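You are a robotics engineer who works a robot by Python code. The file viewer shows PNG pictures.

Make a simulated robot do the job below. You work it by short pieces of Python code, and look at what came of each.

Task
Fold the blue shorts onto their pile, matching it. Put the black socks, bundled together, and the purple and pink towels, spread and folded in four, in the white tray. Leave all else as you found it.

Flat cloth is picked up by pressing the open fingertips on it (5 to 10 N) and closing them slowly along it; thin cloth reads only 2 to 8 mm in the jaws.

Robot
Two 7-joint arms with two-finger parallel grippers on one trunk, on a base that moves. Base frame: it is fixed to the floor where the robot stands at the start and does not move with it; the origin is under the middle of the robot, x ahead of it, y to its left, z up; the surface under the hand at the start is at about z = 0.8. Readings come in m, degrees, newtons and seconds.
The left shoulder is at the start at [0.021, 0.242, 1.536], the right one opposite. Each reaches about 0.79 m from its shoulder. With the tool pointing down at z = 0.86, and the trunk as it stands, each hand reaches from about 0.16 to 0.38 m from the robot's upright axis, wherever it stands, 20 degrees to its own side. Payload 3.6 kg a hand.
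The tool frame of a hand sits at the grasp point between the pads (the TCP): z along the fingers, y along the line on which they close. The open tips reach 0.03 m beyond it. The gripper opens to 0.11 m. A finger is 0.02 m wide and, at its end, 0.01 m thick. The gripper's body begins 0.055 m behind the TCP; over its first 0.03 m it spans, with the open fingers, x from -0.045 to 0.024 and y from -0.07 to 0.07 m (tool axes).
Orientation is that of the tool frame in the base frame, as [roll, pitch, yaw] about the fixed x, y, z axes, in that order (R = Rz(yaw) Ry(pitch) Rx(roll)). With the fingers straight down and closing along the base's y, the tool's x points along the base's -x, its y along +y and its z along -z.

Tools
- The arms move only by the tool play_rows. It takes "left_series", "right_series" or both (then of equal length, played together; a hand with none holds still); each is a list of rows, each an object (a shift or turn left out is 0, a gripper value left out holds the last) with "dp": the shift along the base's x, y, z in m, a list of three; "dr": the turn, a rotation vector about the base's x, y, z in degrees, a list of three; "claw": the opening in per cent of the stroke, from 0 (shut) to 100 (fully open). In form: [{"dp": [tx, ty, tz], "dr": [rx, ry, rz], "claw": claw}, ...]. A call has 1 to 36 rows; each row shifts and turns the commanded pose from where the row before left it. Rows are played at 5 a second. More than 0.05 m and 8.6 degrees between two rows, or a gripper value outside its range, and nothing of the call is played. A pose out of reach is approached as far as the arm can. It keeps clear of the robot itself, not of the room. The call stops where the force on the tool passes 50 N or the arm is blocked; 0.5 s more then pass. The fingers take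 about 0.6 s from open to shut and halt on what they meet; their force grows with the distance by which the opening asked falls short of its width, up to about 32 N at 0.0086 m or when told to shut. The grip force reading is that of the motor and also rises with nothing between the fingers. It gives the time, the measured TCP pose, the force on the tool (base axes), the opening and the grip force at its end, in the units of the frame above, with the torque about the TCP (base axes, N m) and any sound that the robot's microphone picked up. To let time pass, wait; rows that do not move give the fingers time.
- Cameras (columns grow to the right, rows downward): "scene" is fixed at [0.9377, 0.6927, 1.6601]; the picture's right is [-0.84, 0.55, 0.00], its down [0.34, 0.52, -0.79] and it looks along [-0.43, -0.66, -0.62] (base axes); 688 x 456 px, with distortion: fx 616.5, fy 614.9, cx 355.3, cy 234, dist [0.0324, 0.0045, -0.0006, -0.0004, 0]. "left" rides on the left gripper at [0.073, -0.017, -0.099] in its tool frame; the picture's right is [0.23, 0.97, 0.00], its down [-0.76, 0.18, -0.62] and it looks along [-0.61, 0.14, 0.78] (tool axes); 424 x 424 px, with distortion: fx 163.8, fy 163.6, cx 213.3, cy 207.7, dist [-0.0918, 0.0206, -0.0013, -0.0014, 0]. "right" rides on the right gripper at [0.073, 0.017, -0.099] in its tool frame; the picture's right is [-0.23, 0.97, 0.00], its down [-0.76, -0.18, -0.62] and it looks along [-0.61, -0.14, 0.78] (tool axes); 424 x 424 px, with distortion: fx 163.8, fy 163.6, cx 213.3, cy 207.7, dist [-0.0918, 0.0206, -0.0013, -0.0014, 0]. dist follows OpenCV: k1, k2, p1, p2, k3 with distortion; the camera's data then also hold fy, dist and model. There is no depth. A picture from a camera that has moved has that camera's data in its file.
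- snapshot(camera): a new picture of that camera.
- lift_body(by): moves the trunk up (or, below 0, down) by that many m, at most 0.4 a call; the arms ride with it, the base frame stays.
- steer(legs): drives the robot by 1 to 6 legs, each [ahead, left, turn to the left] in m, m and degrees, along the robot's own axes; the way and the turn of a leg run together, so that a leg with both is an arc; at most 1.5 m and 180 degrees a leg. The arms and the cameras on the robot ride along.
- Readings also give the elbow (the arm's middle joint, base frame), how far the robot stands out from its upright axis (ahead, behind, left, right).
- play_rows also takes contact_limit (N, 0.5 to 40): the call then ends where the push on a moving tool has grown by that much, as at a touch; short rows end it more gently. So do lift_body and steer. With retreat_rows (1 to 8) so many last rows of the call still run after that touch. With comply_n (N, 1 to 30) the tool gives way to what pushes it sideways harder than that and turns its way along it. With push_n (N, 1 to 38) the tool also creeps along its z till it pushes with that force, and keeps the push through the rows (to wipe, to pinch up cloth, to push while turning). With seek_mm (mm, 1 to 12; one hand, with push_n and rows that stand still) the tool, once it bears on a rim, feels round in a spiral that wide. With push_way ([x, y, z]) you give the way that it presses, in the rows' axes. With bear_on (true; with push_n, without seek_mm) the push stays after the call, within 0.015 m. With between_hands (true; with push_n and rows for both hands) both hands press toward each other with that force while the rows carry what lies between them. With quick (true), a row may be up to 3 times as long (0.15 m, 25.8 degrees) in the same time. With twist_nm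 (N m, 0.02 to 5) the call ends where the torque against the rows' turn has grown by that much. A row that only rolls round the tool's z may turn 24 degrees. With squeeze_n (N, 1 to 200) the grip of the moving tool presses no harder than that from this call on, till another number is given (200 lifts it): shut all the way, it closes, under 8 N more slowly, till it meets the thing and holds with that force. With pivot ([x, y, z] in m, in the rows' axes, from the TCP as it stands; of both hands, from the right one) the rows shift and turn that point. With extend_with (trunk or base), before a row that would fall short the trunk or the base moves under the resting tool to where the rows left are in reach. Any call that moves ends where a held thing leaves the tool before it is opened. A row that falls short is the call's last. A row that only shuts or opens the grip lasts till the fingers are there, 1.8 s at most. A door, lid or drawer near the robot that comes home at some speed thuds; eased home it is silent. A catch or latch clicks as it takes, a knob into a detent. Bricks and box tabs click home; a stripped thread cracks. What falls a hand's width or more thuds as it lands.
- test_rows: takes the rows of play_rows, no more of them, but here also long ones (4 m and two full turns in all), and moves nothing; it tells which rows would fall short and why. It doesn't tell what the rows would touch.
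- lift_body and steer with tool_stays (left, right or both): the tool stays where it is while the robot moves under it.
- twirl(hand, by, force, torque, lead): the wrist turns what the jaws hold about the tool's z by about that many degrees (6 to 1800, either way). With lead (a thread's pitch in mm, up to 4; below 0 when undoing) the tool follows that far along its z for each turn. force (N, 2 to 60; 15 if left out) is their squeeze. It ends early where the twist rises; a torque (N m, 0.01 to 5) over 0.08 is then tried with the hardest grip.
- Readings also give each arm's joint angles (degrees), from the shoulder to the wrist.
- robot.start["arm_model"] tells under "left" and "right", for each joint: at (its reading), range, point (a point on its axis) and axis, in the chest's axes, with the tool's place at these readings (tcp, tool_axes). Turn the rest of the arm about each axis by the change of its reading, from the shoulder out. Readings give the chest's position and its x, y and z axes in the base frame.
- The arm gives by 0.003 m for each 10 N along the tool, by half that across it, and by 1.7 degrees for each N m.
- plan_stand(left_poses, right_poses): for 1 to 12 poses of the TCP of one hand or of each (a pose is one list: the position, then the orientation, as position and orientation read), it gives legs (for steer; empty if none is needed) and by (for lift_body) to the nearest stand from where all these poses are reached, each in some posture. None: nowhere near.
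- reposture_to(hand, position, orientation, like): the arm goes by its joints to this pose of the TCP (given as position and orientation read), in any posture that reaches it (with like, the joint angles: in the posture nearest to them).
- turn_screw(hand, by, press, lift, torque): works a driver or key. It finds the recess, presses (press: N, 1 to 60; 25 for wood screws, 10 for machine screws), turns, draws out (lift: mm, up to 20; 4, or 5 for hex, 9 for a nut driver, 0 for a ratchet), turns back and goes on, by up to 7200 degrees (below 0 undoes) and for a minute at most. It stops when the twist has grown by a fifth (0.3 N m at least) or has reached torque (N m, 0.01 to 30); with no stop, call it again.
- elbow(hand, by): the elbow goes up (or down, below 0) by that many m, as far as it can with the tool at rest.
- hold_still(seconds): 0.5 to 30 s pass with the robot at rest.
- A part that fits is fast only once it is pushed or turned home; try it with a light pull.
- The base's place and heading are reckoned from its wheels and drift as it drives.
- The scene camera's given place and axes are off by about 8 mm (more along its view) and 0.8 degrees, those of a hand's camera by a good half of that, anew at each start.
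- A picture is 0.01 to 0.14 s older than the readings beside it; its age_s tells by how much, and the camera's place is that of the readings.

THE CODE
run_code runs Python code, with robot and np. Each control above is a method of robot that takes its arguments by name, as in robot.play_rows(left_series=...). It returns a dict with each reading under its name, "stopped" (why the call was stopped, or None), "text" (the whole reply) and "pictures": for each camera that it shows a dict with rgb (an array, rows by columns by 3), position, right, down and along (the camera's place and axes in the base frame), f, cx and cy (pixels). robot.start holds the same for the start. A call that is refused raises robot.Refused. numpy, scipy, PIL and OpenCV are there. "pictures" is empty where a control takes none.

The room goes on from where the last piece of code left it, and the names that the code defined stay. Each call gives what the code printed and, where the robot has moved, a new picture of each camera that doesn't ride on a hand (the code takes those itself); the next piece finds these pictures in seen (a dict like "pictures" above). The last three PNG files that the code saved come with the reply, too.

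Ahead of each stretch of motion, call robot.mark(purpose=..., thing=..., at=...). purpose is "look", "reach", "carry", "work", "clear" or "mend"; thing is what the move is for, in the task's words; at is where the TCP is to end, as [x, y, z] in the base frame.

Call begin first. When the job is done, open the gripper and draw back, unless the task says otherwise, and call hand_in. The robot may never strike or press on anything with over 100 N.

Request:
begin()

```text
The code runs in /workdir/runs/start0.
time: 0.0
left_position: [0.3427, 0.0662, 1.0591]
left_orientation: [179.8, -0.1, -179.9]
left_ft_force: [0.0, 0.0, 0.0]
left_moment: [0.0, 0.0, 0.0]
left_width: 0.1099
left_grasp_force: 0.0
left_joint angles: [8.1, -4.3, -28.4, 90.1, 42.7, -123.3, 71.6]
left_elbow: [0.089, 0.2039, 1.233]
right_position: [0.3537, -0.3163, 1.0422]
right_orientation: [179.9, -0.3, -179.9]
right_ft_force: [0.0, 0.0, 0.0]
right_moment: [0.0, 0.0, 0.0]
right_width: 0.1099
right_grasp_force: 0.0
right_joint angles: [5.3, -3.0, 16.8, 92.6, 135.0, 119.7, 122.3]
right_elbow: [0.0769, -0.2341, 1.2279]
trunk travel left (down, up): [-0.649, 0.114]
robot x, y, heading: [-0.0005, 0.0008, 0.1]
stands out: [0.41, 0.27, 0.3, 0.38]
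chest position: [0.0015, -0.0003, 1.536]
chest axes: [[1.0, 0.0, -0.0033], [0.0, 1.0, 0.0001], [0.0033, -0.0001, 1.0]]
at 0 s; pictures: scene
```

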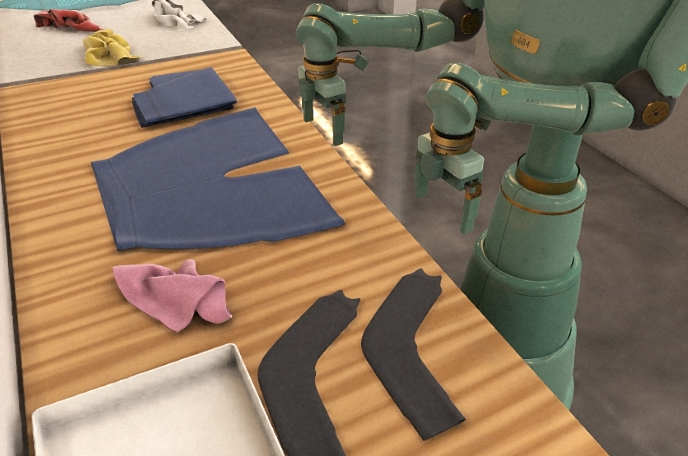

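```python
from PIL import Image
import cv2, json
print(robot.start.keys())
print({k:v for k,v in robot.start['pictures']['scene'].items() if k!='rgb'})
def save(p,name,s=2):
    im=Image.fromarray(p['rgb']); im=im.resize((int(im.width*s),int(im.height*s)),Image.LANCZOS); im.save(name)
r=robot.snapshot(camera='left'); print(r.keys()); L0=r['pictures']['left']
R0=robot.snapshot(camera='right')['pictures']['right']
S0=robot.start['pictures']['scene']
save(L0,'l.png');save(R0,'r.png');save(S0,'s.png')
print({k:v for k,v in L0.items() if k!='rgb'})
print(robot.start['arm_model'])
```

```text
dict_keys(['stopped', 'text', 'time', 'left_position', 'left_orientation', 'left_ft_force', 'left_moment', 'left_width', 'left_grasp_force', 'left_joint angles', 'left_elbow', 'right_position', 'right_orientation', 'right_ft_force', 'right_moment', 'right_width', 'right_grasp_force', 'right_joint angles', 'right_elbow', 'trunk travel left (down, up)', 'robot x, y, heading', 'stands out', 'chest position', 'chest axes', 'pictures', 'arm_model'])
{'position': array([0.9377, 0.6927, 1.6601]), 'right': array([-0.8354,  0.5496,  0.    ]), 'down': array([ 0.3392,  0.5155, -0.7869]), 'along': array([-0.4325, -0.6574, -0.6171]), 'f': 616.5, 'cx': 355.3, 'cy': 234.0, 'fy': 614.9, 'dist': array([ 0.0324,  0.0045, -0.0006, -0.0004,  0.    ]), 'model': 'radial', 'age_s': 0.023}
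dict_keys(['stopped', 'text', 'taken', 'pictures'])
{'position': array([0.271 , 0.0478, 1.1583]), 'right': array([-0.229 ,  0.9734,  0.0031]), 'down': array([0.7619, 0.1773, 0.6229]), 'along': array([ 0.6059,  0.145 , -0.7823]), 'f': 163.8, 'cx': 213.3, 'cy': 207.7, 'fy': 163.6, 'dist': array([-0.0918,  0.0206, -0.0013, -0.0014,  0.    ]), 'model': 'radial', 'age_s': 0.03}
{'left': {'at': [8.11, -4.34, -28.36, 90.12, 42.71, -123.33, 71.6], 'range': [[-66.0, 170.0], [-23.0, 147.0], [-147.0, 147.0], [2.0, 144.0], [-164.0, 164.0], [-164.0, 164.0], [-172.0, 172.0]], 'point': [[0.0196, 0.1738, 0.0002], [0.0196, 0.2418, 0.0002], [0.0328, 0.2347, -0.0922], [0.0888, 0.2044, -0.3031], [0.1728, 0.1585, -0.3169], [0.3423, 0.0657, -0.2852], [0.3424, 0.0659, -0.3402]], 'axis': [[0.0, -1.0, 0.0001], [0.99, 0.0, 0.1413], [-0.1409, 0.0758, 0.9871], [-0.4797, -0.8774, -0.0011], [-0.8657, 0.4736, -0.162], [-0.8221, -0.2764, 0.4979], [-0.0018, -0.003, 1.0]], 'slides': [False, False, False, False, False, False, False], 'tcp': [0.3426, 0.0663, -0.4752], 'tool_axes': [[-1.0, -0.0018, -0.0018], [-0.0018, 1.0, 0.003], [0.0018, 0.003, -1.0]]}, 'right': {'at': [5.3, -2.97, 16.76, 92.62, 134.95, 119.67, 122.26], 'range': [[-66.0, 170.0], [-23.0, 147.0], [-147.0, 147.0], [2.0, 144.0], [-164.0, 164.0], [-164.0, 164.0], [-172.0, 172.0]], 'point': [[0.0196, -0.1736, 0.0003], [0.0196, -0.2416, 0.0003], [0.0283, -0.2368, -0.0928], [0.0763, -0.2339, -0.3078], [0.1678, -0.2595, -0.3257], [0.3537, -0.3163, -0.3024], [0.3536, -0.3162, -0.3574]], 'axis': [[0.0, -1.0, 0.0001], [-0.9957, 0.0, -0.0926], [0.0925, 0.0517, -0.9944], [-0.2825, -0.9563, -0.076], [0.9496, -0.29, 0.1191], [0.7311, 0.4636, -0.5006], [-0.0015, 0.0015, -1.0]], 'slides': [False, False, False, False, False, False, False], 'tcp': [0.3534, -0.316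, -0.4924], 'tool_axes': [[-1.0, -0.0009, 0.0016], [-0.0009, 1.0, 0.0015], [-0.0015, 0.0015, -1.0]]}}
at 0 s; pictures: l.png, r.png, s.png
```

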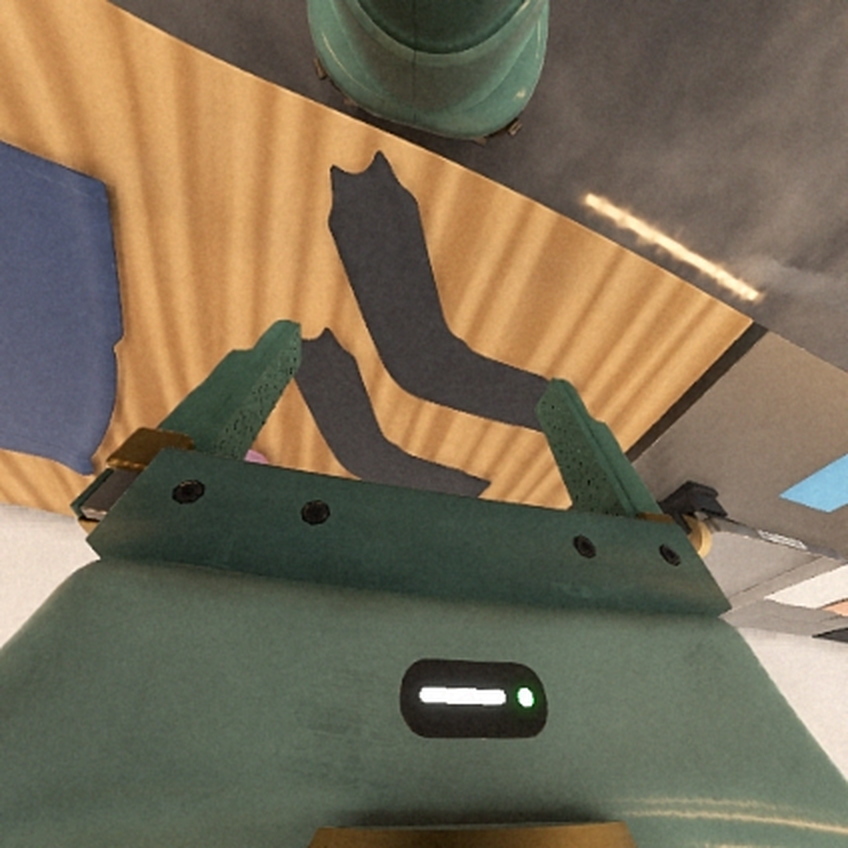

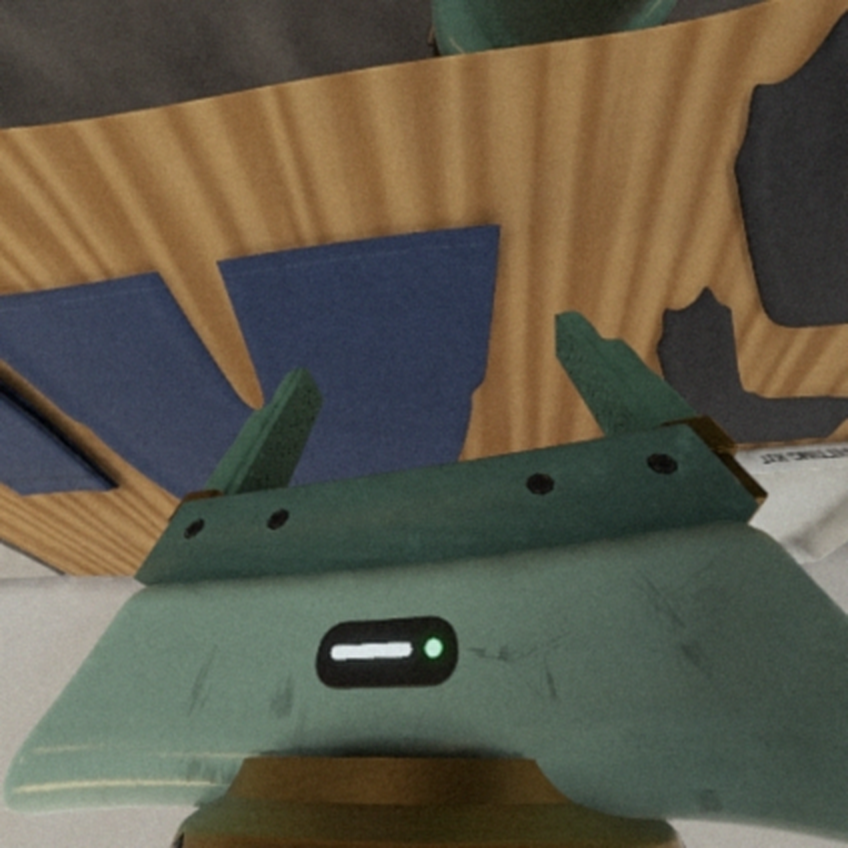

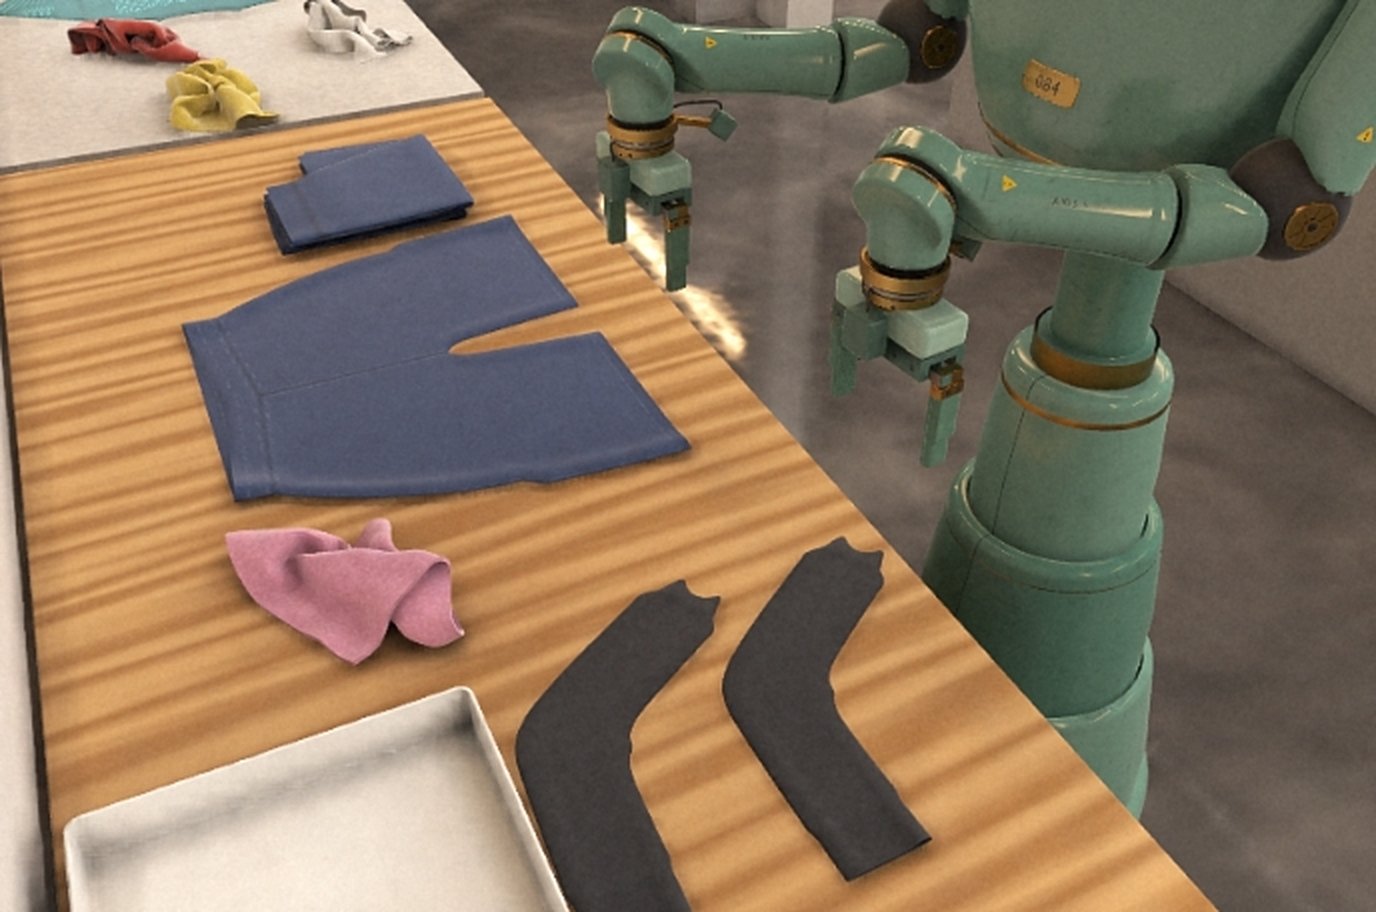

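```python
def K(p): return np.array([[p['f'],0,p['cx']],[0,p.get('fy',p['f']),p['cy']],[0,0,1.]])
def Rm(p): return np.array([p['right'],p['down'],p['along']])
def proj(p,P):
    P=np.atleast_2d(np.array(P,float)); c=(P-p['position'])@Rm(p).T
    z=c[:,2]; x=c[:,0]/z; y=c[:,1]/z
    k1,k2,p1,p2,k3=p['dist']; r2=x*x+y*y; d=1+k1*r2+k2*r2*r2+k3*r2**3
    xd=x*d+2*p1*x*y+p2*(r2+2*x*x); yd=y*d+p1*(r2+2*y*y)+2*p2*x*y
    u=xd*p['f']+p['cx']; v=yd*p['fy']+p['cy']
    bad=(z<=0.01)|(r2>6); u[bad]=-1e4; v[bad]=-1e4
    return np.stack([u,v],1)
def ray(p,uv):
    uv=np.array(uv,float).reshape(-1,1,2)
    n=cv2.undistortPointsIter(uv,K(p),np.array(p['dist']),None,None,(3,100,1e-9)).reshape(-1,2)
    d=np.c_[n,np.ones(len(n))]@Rm(p); return d/np.linalg.norm(d,axis=1)[:,None]
def onz(p,uv,z=0.8):
    d=ray(p,uv); t=(z-p['position'][2])/d[:,2]; return p['position']+d*t[:,None]
def ortho(p,xr,yr,z=0.8,res=0.001,grid=0.1,name=None):
    # up = +x, left = +y
    xs=np.arange(xr[1],xr[0],-res); ys=np.arange(yr[1],yr[0],-res)
    X,Y=np.meshgrid(xs,ys,indexing='ij')
    uv=proj(p,np.c_[X.ravel(),Y.ravel(),np.full(X.size,z)]).astype(np.float32)
    im=cv2.remap(p['rgb'],uv[:,0].reshape(X.shape),uv[:,1].reshape(X.shape),cv2.INTER_CUBIC)
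    if grid:
        ov=im.copy()
        for x in np.arange(np.ceil(xr[0]/grid-1e-6)*grid,xr[1],grid):
            r=int(round((xr[1]-x)/res)); cv2.line(ov,(0,r),(im.shape[1],r),(255,255,255),1)
        for y in np.arange(np.ceil(yr[0]/grid-1e-6)*grid,yr[1],grid):
            c=int(round((yr[1]-y)/res)); cv2.line(ov,(c,0),(c,im.shape[0]),(255,255,255),1)
        im=cv2.addWeighted(ov,0.35,im,0.65,0)
        for x in np.arange(np.ceil(xr[0]/grid-1e-6)*grid,xr[1],grid):
            r=int(round((xr[1]-x)/res)); cv2.putText(im,'%.2f'%x,(2,r-2),0,0.42,(0,255,0),1)
        for y in np.arange(np.ceil(yr[0]/grid-1e-6)*grid,yr[1],grid):
            c=int(round((yr[1]-y)/res)); cv2.putText(im,'%.2f'%y,(c+2,12),0,0.42,(0,255,0),1)
    if name: Image.fromarray(im).save(name)
    return im
ortho(S0,(0.1,1.1),(-1.7,0.7),res=0.0015,name='s.png')
ortho(L0,(0.0,1.1),(-0.7,1.1),res=0.0015,name='l.png')
ortho(R0,(0.0,1.1),(-1.1,0.7),res=0.0015,name='r.png');
```

```text
at 0 s; pictures: s.png, l.png, r.png
```

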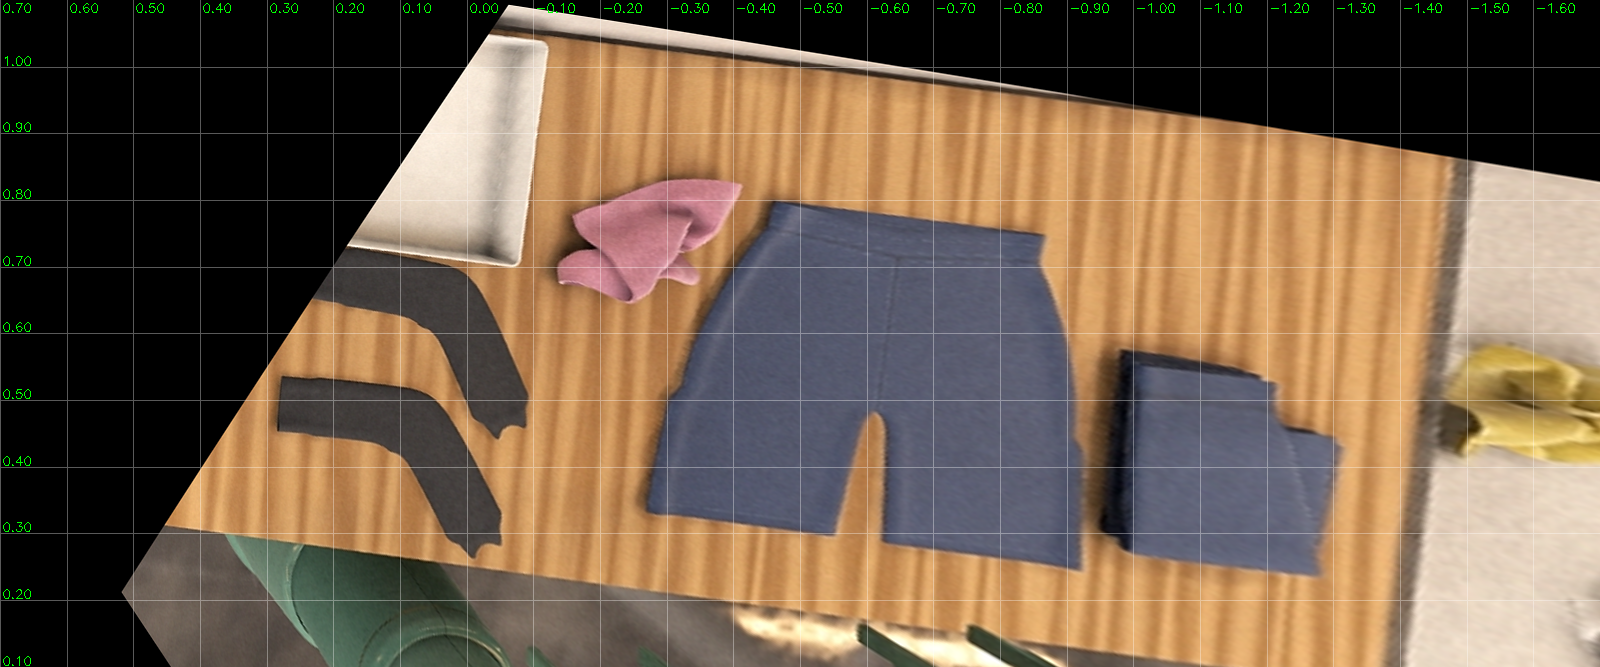

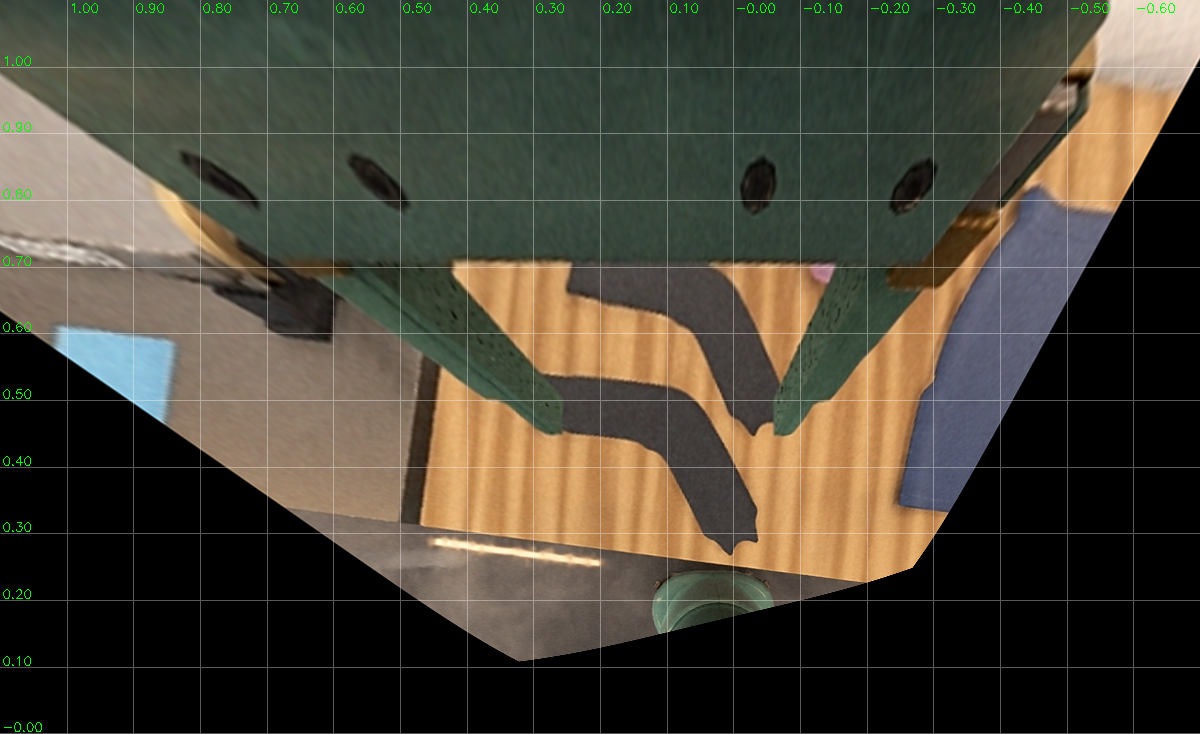

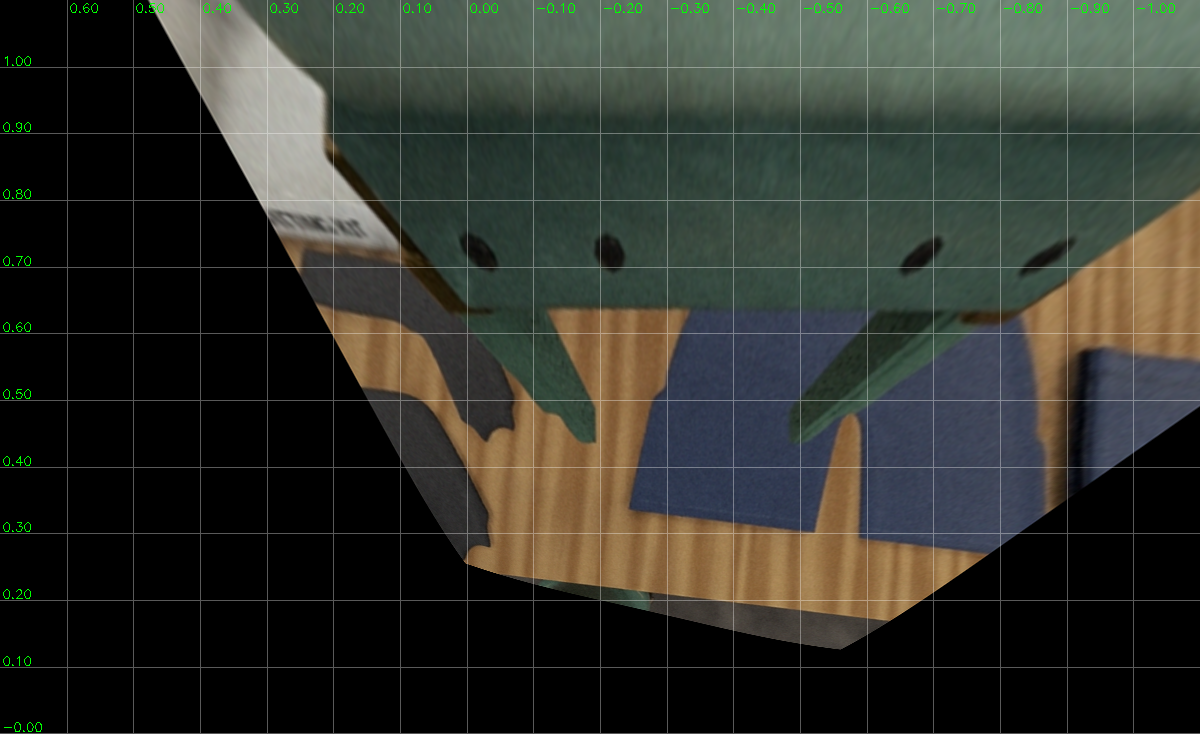

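```python
def crop(p,box,s,name):
    im=Image.fromarray(p['rgb']).crop(box); im.resize((int(im.width*s),int(im.height*s)),Image.BICUBIC).save(name)
# average several frames for less grain
def avg(cam,n=6):
    ps=[robot.snapshot(camera=cam)['pictures'][cam] for i in range(n)]
    p=dict(ps[-1]); p['rgb']=np.mean([q['rgb'].astype(float) for q in ps],0).round().astype(np.uint8); return p
S0=avg('scene')
crop(S0,(0,0,260,140),5,'s.png')
crop(L0,(290,130,424,340),5,'l.png')
crop(R0,(300,130,424,340),5,'r.png')
```

```text
at 0 s; pictures: s.png, l.png, r.png
```

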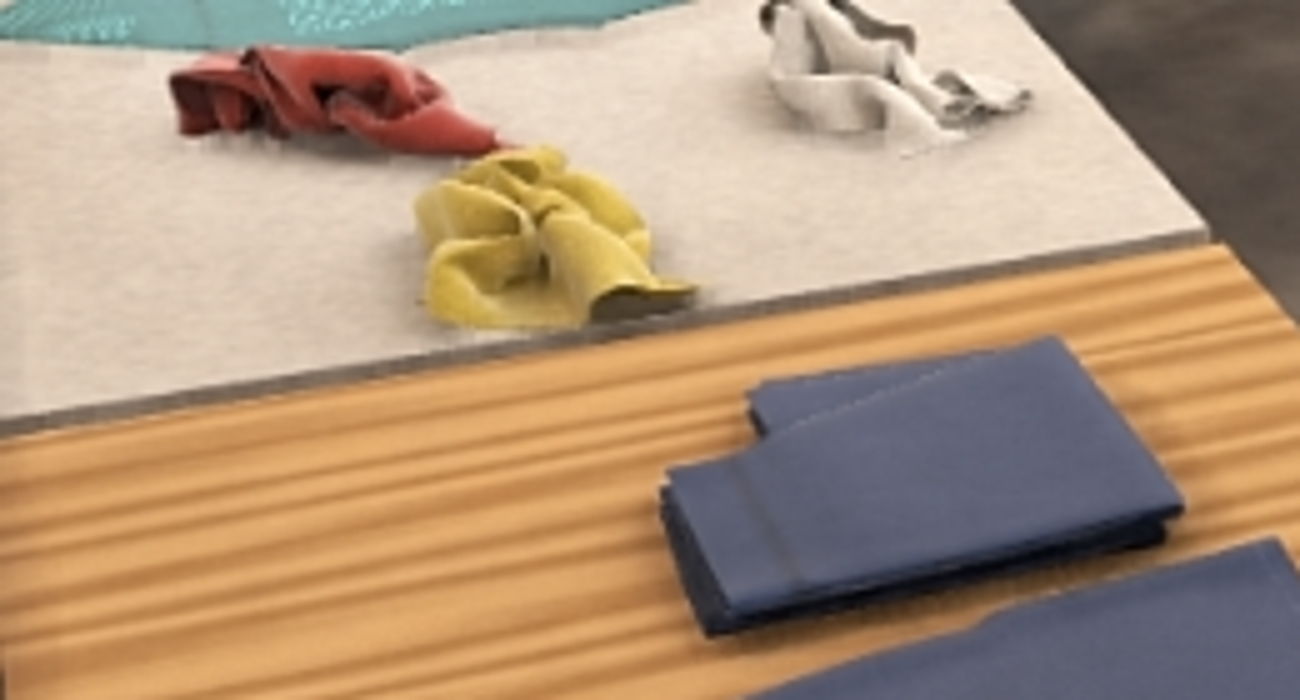

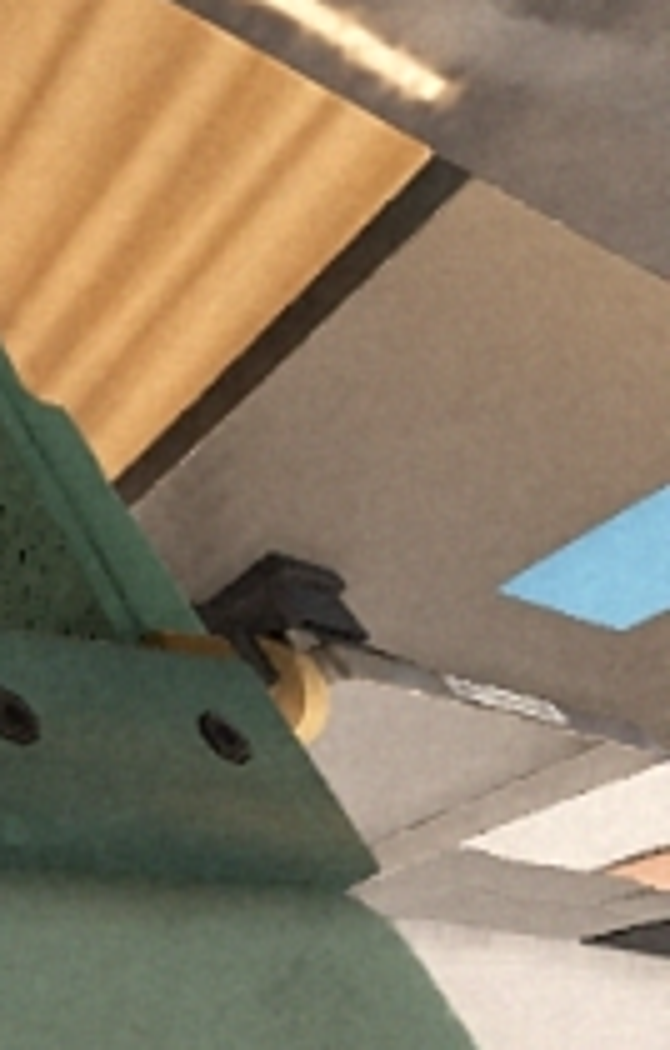

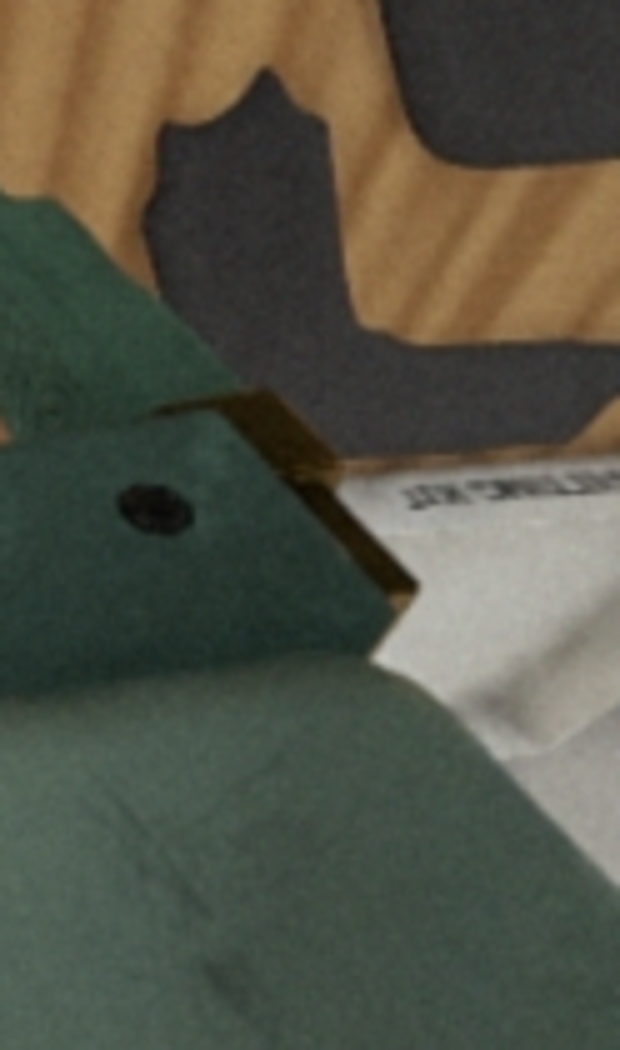

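```python
for x in [0.45,0.55,0.65,0.75,0.85,0.95]:
    try:
        r=robot.plan_stand(left_poses=[[x,0.15,0.83,180,0,180]],right_poses=[[x,-0.15,0.83,180,0,180]])
        print(x,r['text'])
    except Exception as e: print(x,e)
r=robot.test_rows(left_series=[{'dp':[0.3,0.1,-0.22]}]); print(r)
r=robot.test_rows(left_series=[{'dp':[0.45,0.1,-0.22]}]); print(r)
```

```text
0.45 legs: []
by: -0.3
0.55 legs: []
by: -0.4
0.65 legs: [[0.15, 0.0, 0.0]]
by: -0.4
0.75 legs: [[0.15, 0.0, 0.0]]
by: -0.4
0.85 legs: None
by: None
0.95 legs: None
by: None
{'stopped': None, 'text': 'left hand would fall short: row 1 (row 1: the arm is stretched; short by 0.222 m and 0.0 degrees; the last pose is in reach with the trunk moved by -0.45 m; with extend_with the robot looks for a place from which the rows are in reach)', 'left hand would fall short': 'row 1 (row 1: the arm is stretched; short by 0.222 m and 0.0 degrees; the last pose is in reach with the trunk moved by -0.45 m; with extend_with the robot looks for a place from which the rows are in reach)', 'pictures': {}}
{'stopped': None, 'text': 'left hand would fall short: row 1 (row 1: the arm is stretched; short by 0.349 m and 0.0 degrees; no clear posture reaches the last pose from here; it does with the base 0.3 m ahead and 0.0 to the left and the trunk moved by -0.3; with extend_with the robot looks for a place from which the rows are in reach)', 'left hand would fall short': 'row 1 (row 1: the arm is stretched; short by 0.349 m and 0.0 degrees; no clear posture reaches the last pose from here; it does with the base 0.3 m ahead and 0.0 to the left and the trunk moved by -0.3; with extend_with the robot looks for a place from which the rows are in reach)', 'pictures': {}}
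at 0 s; pictures: scene
```

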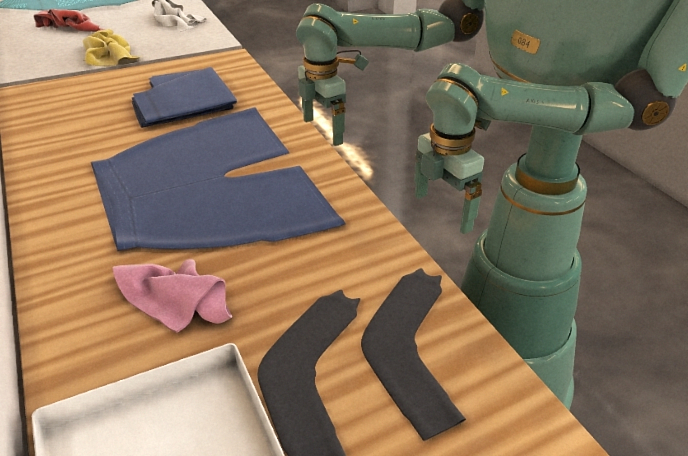

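```python
im=cv2.resize(S0['rgb'],None,fx=2.5,fy=2.5,interpolation=cv2.INTER_CUBIC)
def P2(p,P,s): return ((proj(p,P)+0.5)*s-0.5).astype(np.int32)
t=np.linspace(0,2*np.pi,60)
for z in np.arange(0.1,1.6,0.1):
    c=P2(S0,[0,0,z],2.5)[0]; cv2.circle(im,tuple(map(int,c)),3,(255,0,0),-1); cv2.putText(im,'%.1f'%z,(int(c[0])+4,int(c[1])),0,0.5,(255,255,0),1)
for z,r in [(0.5,0.15),(0.8,0.12),(1.0,0.1),(1.25,0.12)]:
    cv2.polylines(im,[P2(S0,np.c_[r*np.cos(t),r*np.sin(t),np.full(60,z)],2.5)],True,(255,0,255),1)
for h in ['left','right']:
    p=np.array(robot.start[h+'_position'])
    for s in (-1,1):
        c=P2(S0,p+[0,s*0.06,-0.03],2.5)[0]; cv2.circle(im,tuple(map(int,c)),3,(255,0,0),-1)
Image.fromarray(im[:,600:]).save('s.png')
for x in [0.60,0.62,0.7,0.78,0.8,0.82]:
    r=robot.plan_stand(left_poses=[[x,0.24,0.83,180,0,180]]); print(x,r['text'].replace('\n',' '))
# along the table, at the shorts
from scipy.spatial.transform import Rotation as Rot
for pitch in [0,20,35,50]:
    e=(Rot.from_euler('z',-7,degrees=True)*Rot.from_euler('y',-pitch,degrees=True)*Rot.from_euler('xyz',[180,0,180],degrees=True)).as_euler('xyz',degrees=True)
    r=robot.plan_stand(left_poses=[[0.78,-0.45,0.83,*e]],right_poses=[[0.36,-0.3,0.83,180,0,173]]); print(pitch,r['text'].replace('\n',' '))
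    r=robot.plan_stand(left_poses=[[0.78,-0.45,0.83,*e]]); print(pitch,r['text'].replace('\n',' '))
```

```text
0.6 legs: [] by: -0.5
0.62 legs: [[0.075, 0.0, 0.0]] by: -0.4
0.7 legs: [[0.15, 0.0, 0.0]] by: -0.4
0.78 legs: [[0.15, 0.0, 0.0], [0.0, 0.0, -30.0]] by: -0.4
0.8 legs: [[0.15, 0.0, 0.0], [0.0, 0.0, -30.0]] by: -0.4
0.82 legs: [[0.15, 0.075, 0.0], [0.0, 0.0, -30.0]] by: -0.4
0 legs: None by: None
0 legs: [[0.075, -0.375, 0.0], [0.0, 0.0, -60.0]] by: -0.4
20 legs: None by: None
20 legs: [[0.075, -0.225, 0.0], [0.0, 0.0, -60.0]] by: -0.4
35 legs: [[0.0, -0.225, 0.0], [0.0, 0.0, -30.0]] by: -0.5
35 legs: [[0.075, -0.375, 0.0], [0.0, 0.0, -30.0]] by: -0.4
50 legs: [[0.0, -0.225, 0.0], [0.0, 0.0, -30.0]] by: -0.5
50 legs: [[0.075, -0.15, 0.0], [0.0, 0.0, -60.0]] by: -0.4
at 0 s; pictures: scene, s.png
```

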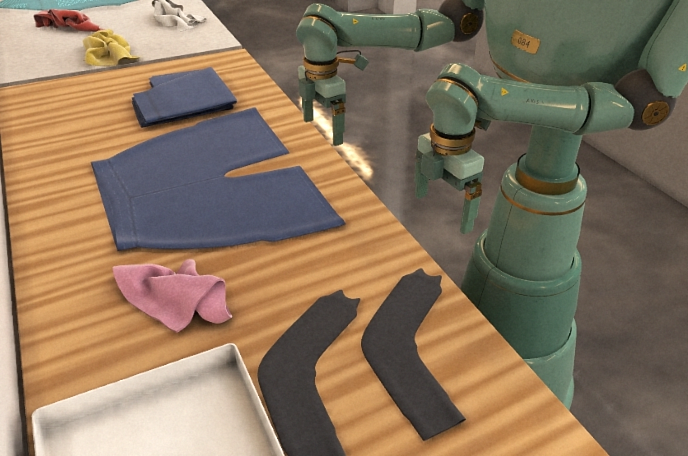

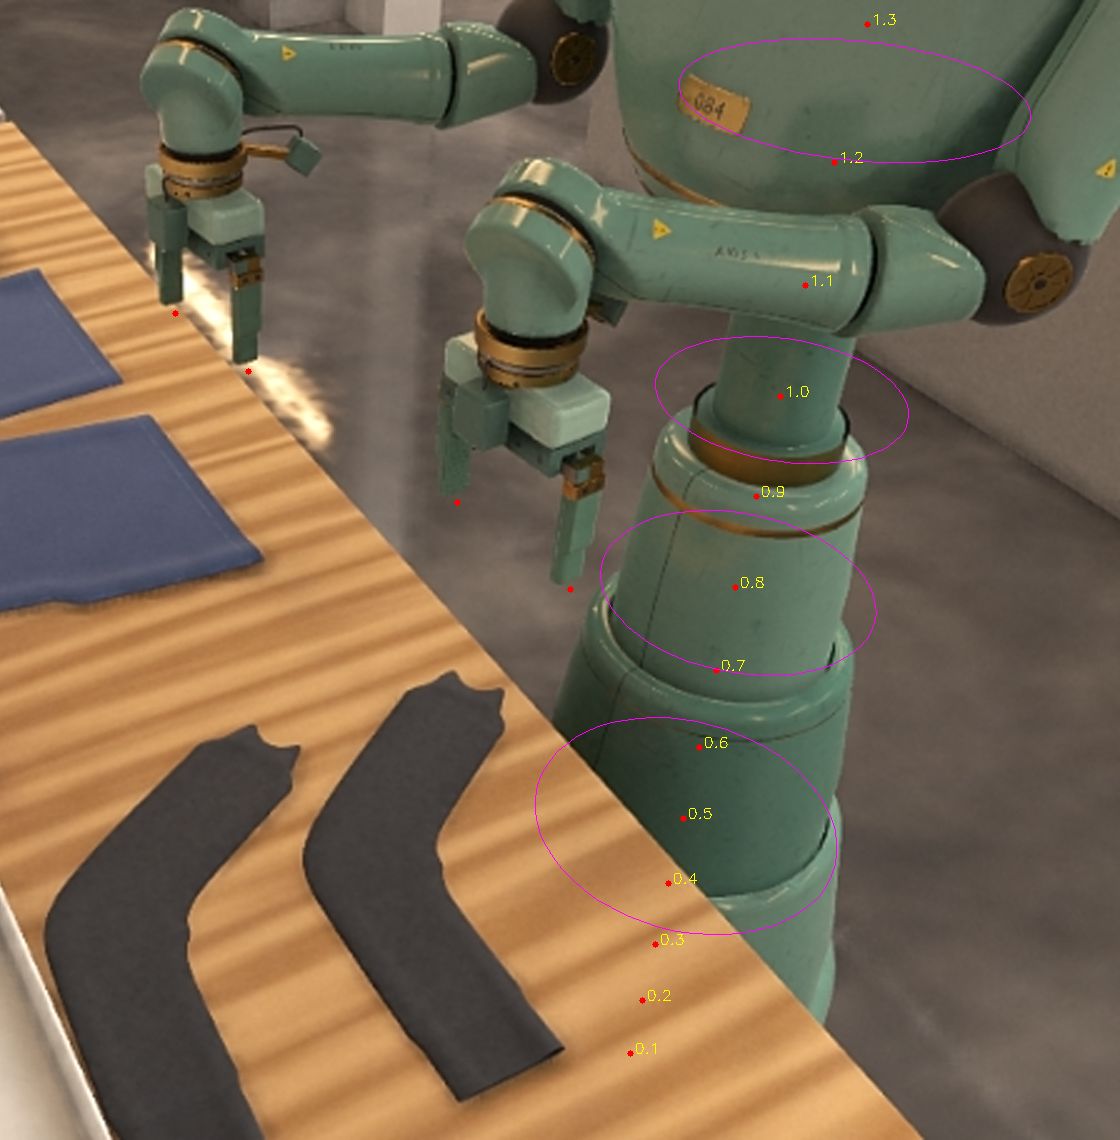

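```python
L0=avg('left');R0=avg('right')
def tiles(p,pts,name,half=12,s=10,cols=6):
    T=[]
    for (u,v) in pts:
        M=np.array([[s,0,-(u-half)*s],[0,s,-(v-half)*s]],float)
        t=cv2.warpAffine(p['rgb'],M,(2*half*s,2*half*s),flags=cv2.INTER_CUBIC)
        cv2.drawMarker(t,(half*s,half*s),(255,0,0),cv2.MARKER_CROSS,14,1); T.append(t)
    while len(T)%cols: T.append(np.zeros_like(T[0]))
    Image.fromarray(np.vstack([np.hstack(T[i:i+cols]) for i in range(0,len(T),cols)])).save(name)
h=lambda u,v:(u/2-0.25,v/2-0.25)
obsS={'n1':h(840,537),'n2':h(882,552),'f1':h(683,580),'f2':h(719,598),'lo':h(690,448),'li':h(603,333),'ri':h(578,306),'ro':h(512,215),'cr':h(449,351),'wl':h(236,500),'wr':h(182,325),
 'tR1':h(617,241),'tR2':h(677,288),'tL1':h(843,392),'tL2':h(933,464)}
obsL={'n1':h(333,166),'n2':h(380,151),'f2':h(327,327),'lo':h(106,183),'wl':h(92,474),'t1':h(288,322),'t2':h(560,382)}
obsR={'lo':h(499,226),'li':h(218,262),'ri':h(158,272),'cr':h(255,409),'n1':h(756,85),'f2':h(707,288),'f1':h(663,309),'t1':h(303,372),'t2':h(568,314)}
tiles(S0,obsS.values(),'s.png');tiles(L0,obsL.values(),'l.png');tiles(R0,obsR.values(),'r.png')
for p,hh in ((L0,'left'),(R0,'right')):
    P=np.array(robot.start[hh+'_position'])
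    print(proj(p,[P+[-0.01,s*0.055,-0.03] for s in(-1,1)])*2+.5,proj(p,[P+[-0.01,s*0.065,-0.03] for s in(-1,1)])*2+.5)
```

```text
[[305.85466062 319.40985044]
 [550.17467776 371.62519567]] [[281.5832099  314.59485524]
 [569.22433799 375.99381   ]]
[[305.27387216 376.29276518]
 [549.03434041 325.28038646]] [[286.02668948 380.58345763]
 [572.94380983 320.60348157]]
at 0 s; pictures: s.png, l.png, r.png
```

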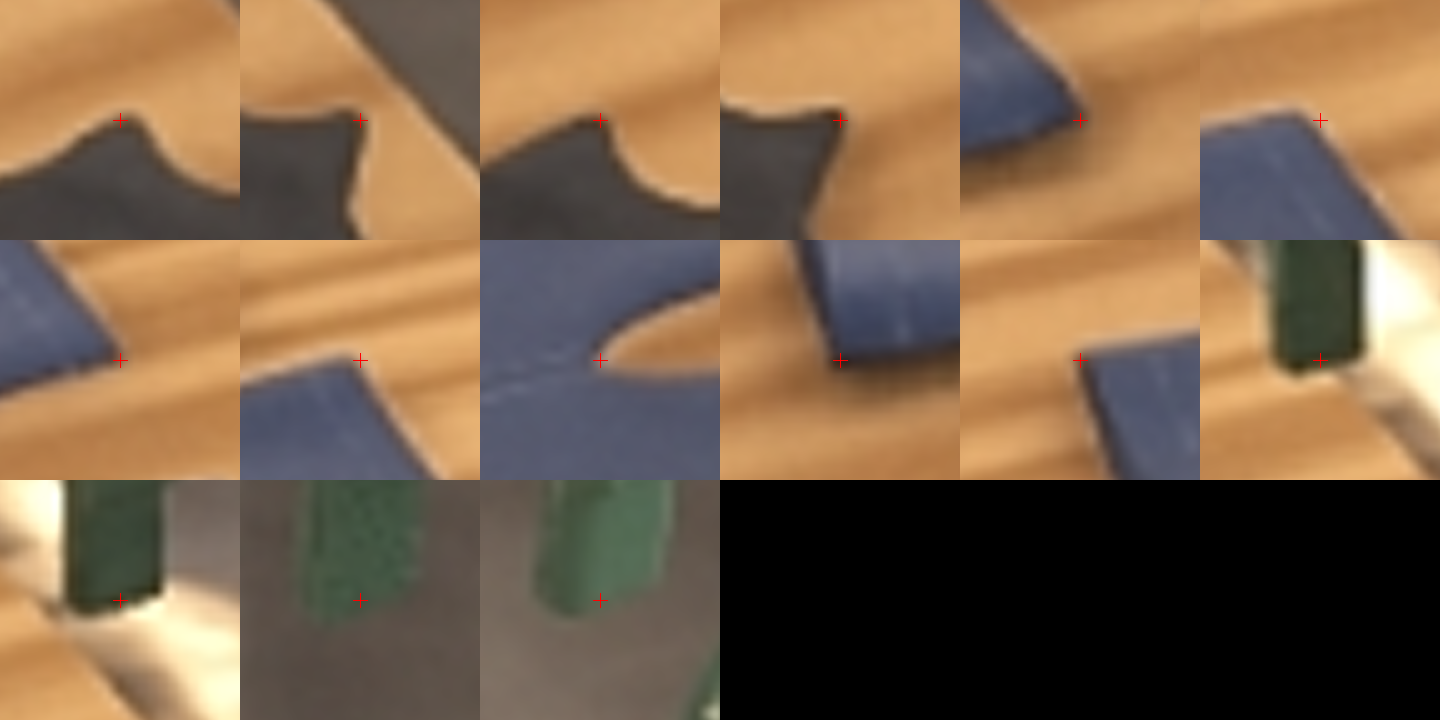

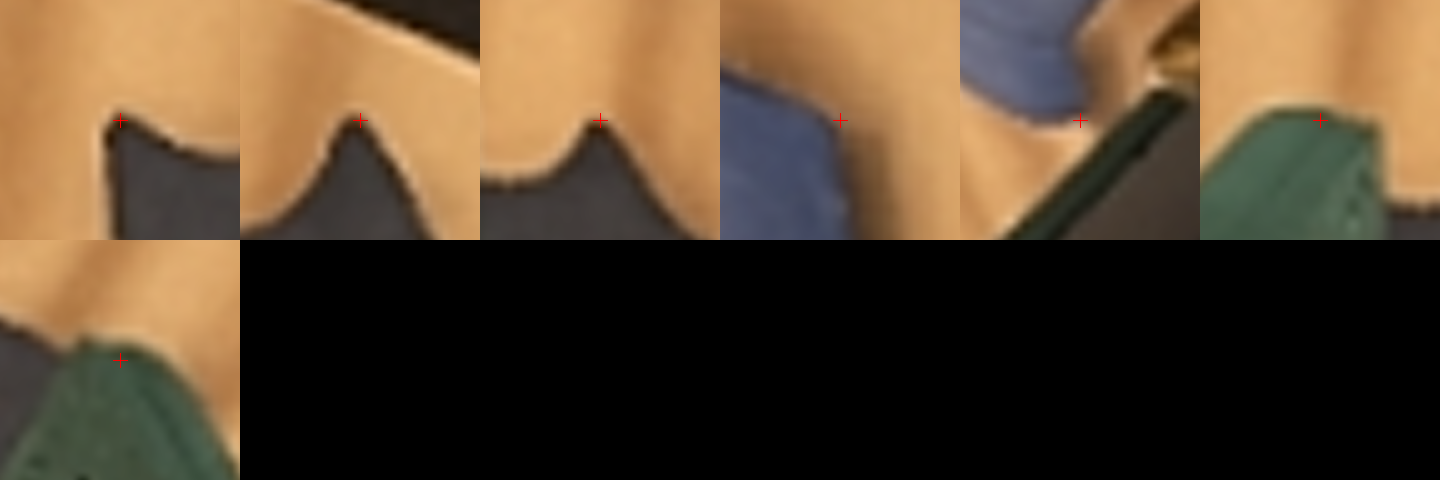

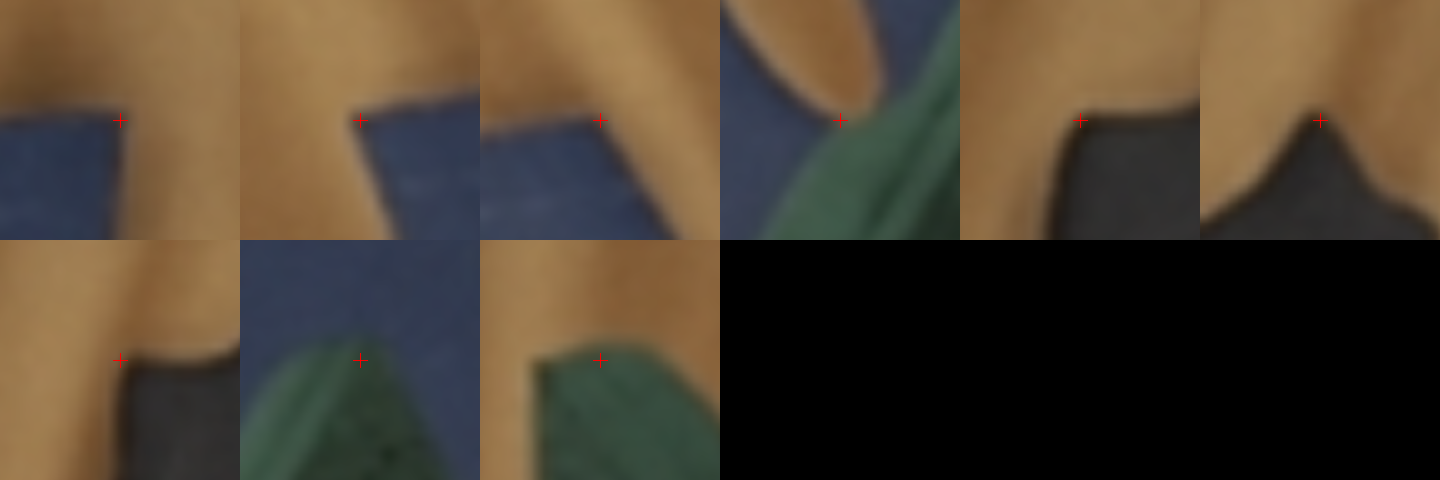

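```python
from scipy.optimize import least_squares
def adj(o,k,du,dv): o[k]=(o[k][0]+du/10,o[k][1]+dv/10)
oS=dict(obsS);oL=dict(obsL);oR=dict(obsR)
for k,d in {'n1':(8,-6),'n2':(2,-10),'f1':(0,-4),'f2':(3,-10),'lo':(3,-2),'li':(-17,-10),'ro':(-10,-3),'wr':(0,-4),'tR1':(-2,2),'tR2':(-6,0),'tL1':(0,-3),'tL2':(-2,-5)}.items(): adj(oS,k,*d)
for k,d in {'n1':(-5,-5),'n2':(-3,-4),'lo':(-5,0)}.items(): adj(oL,k,*d)
for k,d in {'lo':(5,-10),'li':(-8,-3),'ri':(-5,-4),'n1':(-3,-7),'f2':(-5,-8),'cr':(8,0)}.items(): adj(oR,k,*d)
def corr(p,c):
    q=dict(p); M=Rm(p); M2=Rot.from_rotvec(c[3:]).as_matrix()@M
    q['position']=p['position']+M.T@c[:3]; q['right'],q['down'],q['along']=M2; return q
names=['n1','n2','f1','f2','lo','li','ri','ro','cr','wl','wr']
X0=onz(S0,[oS[k] for k in names])
PL=np.array(robot.start['left_position']);PR=np.array(robot.start['right_position'])
tips={'tR1':PR+[0,-.06,-.03],'tR2':PR+[0,.06,-.03],'tL1':PL+[0,-.06,-.03],'tL2':PL+[0,.06,-.03]}
def res(x):
    cs,cl,cr,zt=x[:6],x[6:12],x[12:18],x[18]; X=x[19:].reshape(-1,3); r=[]
    for p,c,o,w in ((S0,cs,oS,0.6),(L0,cl,oL,0.6),(R0,cr,oR,0.6)):
        q=corr(p,c)
        for i,k in enumerate(names):
            if k in o: r+=list((proj(q,X[i])[0]-o[k])/(w*(3 if k=='wl' else 1)))
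    q=corr(S0,cs)
    for k,P in tips.items(): r+=list((proj(q,P)[0]-oS[k])/1.5)
    r+=list(cs[:3]/[.006,.006,.012])+list(cs[3:]/np.radians(.6))
    for c in (cl,cr): r+=list(c[:3]/.004)+list(c[3:]/np.radians(.4))
    r+=list((X[:,2]-zt-0.004)/0.003); r.append((zt-0.8)/0.03)
    return np.array(r)
s=least_squares(res,np.r_[np.zeros(18),0.8,X0.ravel()])
x=s.x; print(s.cost, x[18]); np.set_printoptions(precision=4,suppress=True,linewidth=160)
CS,CL,CR=x[:6],x[6:12],x[12:18]
for c in (CS,CL,CR): print(c[:3],np.degrees(c[3:]))
for k,P in zip(names,x[19:].reshape(-1,3)): print(k,P)
print(np.round(s.fun,1))
ZT=x[18]
Sc=corr(S0,CS)
e=onz(Sc,[h(486,97),h(1215,911),h(750,385)],ZT);print(e, np.degrees(np.arctan2(e[1,0]-e[0,0],e[1,1]-e[0,1])))
ortho(Sc,(0.0,1.1),(-1.5,0.5),z=ZT+0.003,res=0.00125,name='s.png');
```

```text
5.633508894109506 0.7965608848993783
[-0.0014  0.0007 -0.0004] [ 0.4317 -0.27    0.3778]
[-0.0018 -0.0006 -0.0003] [-0.1377 -0.002  -0.0211]
[-0.0003  0.0033  0.0017] [ 0.389   0.2762 -0.0673]
n1 [ 0.2862 -0.037   0.7995]
n2 [0.2662 0.0035 0.8003]
f1 [ 0.4622 -0.0733  0.7987]
f2 [ 0.445  -0.0312  0.8002]
lo [ 0.3417 -0.2458  0.8034]
li [ 0.3064 -0.5228  0.8016]
ri [ 0.2983 -0.5928  0.8005]
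ro [ 0.2577 -0.8811  0.8006]
cr [ 0.4872 -0.5856  0.7992]
wl [ 0.8009 -0.433   0.8017]
wr [ 0.7514 -0.8256  0.8006]
[ 0.9 -0.2 -0.1 -0.1 -0.6 -0.2  0.1 -0.   0.2  0.4 -0.7 -0.1  0.3  0.2  0.  -0.   0.3  0.  -0.2  0.2  0.   0.  -0.2 -0.1  0.1 -0.  -0.1  0.1 -0.   0.2  0.1
 -0.8  0.1  0.5  0.4 -0.4 -0.   0.  -0.3 -0.1  0.2 -0.6 -0.2  0.3 -0.1  0.5  0.2 -0.4 -0.2 -0.3 -0.4  0.5 -0.3  0.  -0.2  0.1 -0.   0.7 -0.5  0.6 -0.5 -0.2
 -0.1 -0.3 -0.  -0.1 -0.1  0.8  0.4  1.   0.7 -0.2 -0.4 -0.1 -0.6 -0.1  0.9  0.4 -0.   0.  -0.4  0.4  0.  -0.1]
[[ 0.0892 -1.3213  0.7966]
 [ 0.3129  0.4607  0.7966]
 [ 0.2072 -0.3214  0.7966]] 7.1543908819166075
at 0 s; pictures: s.png
```

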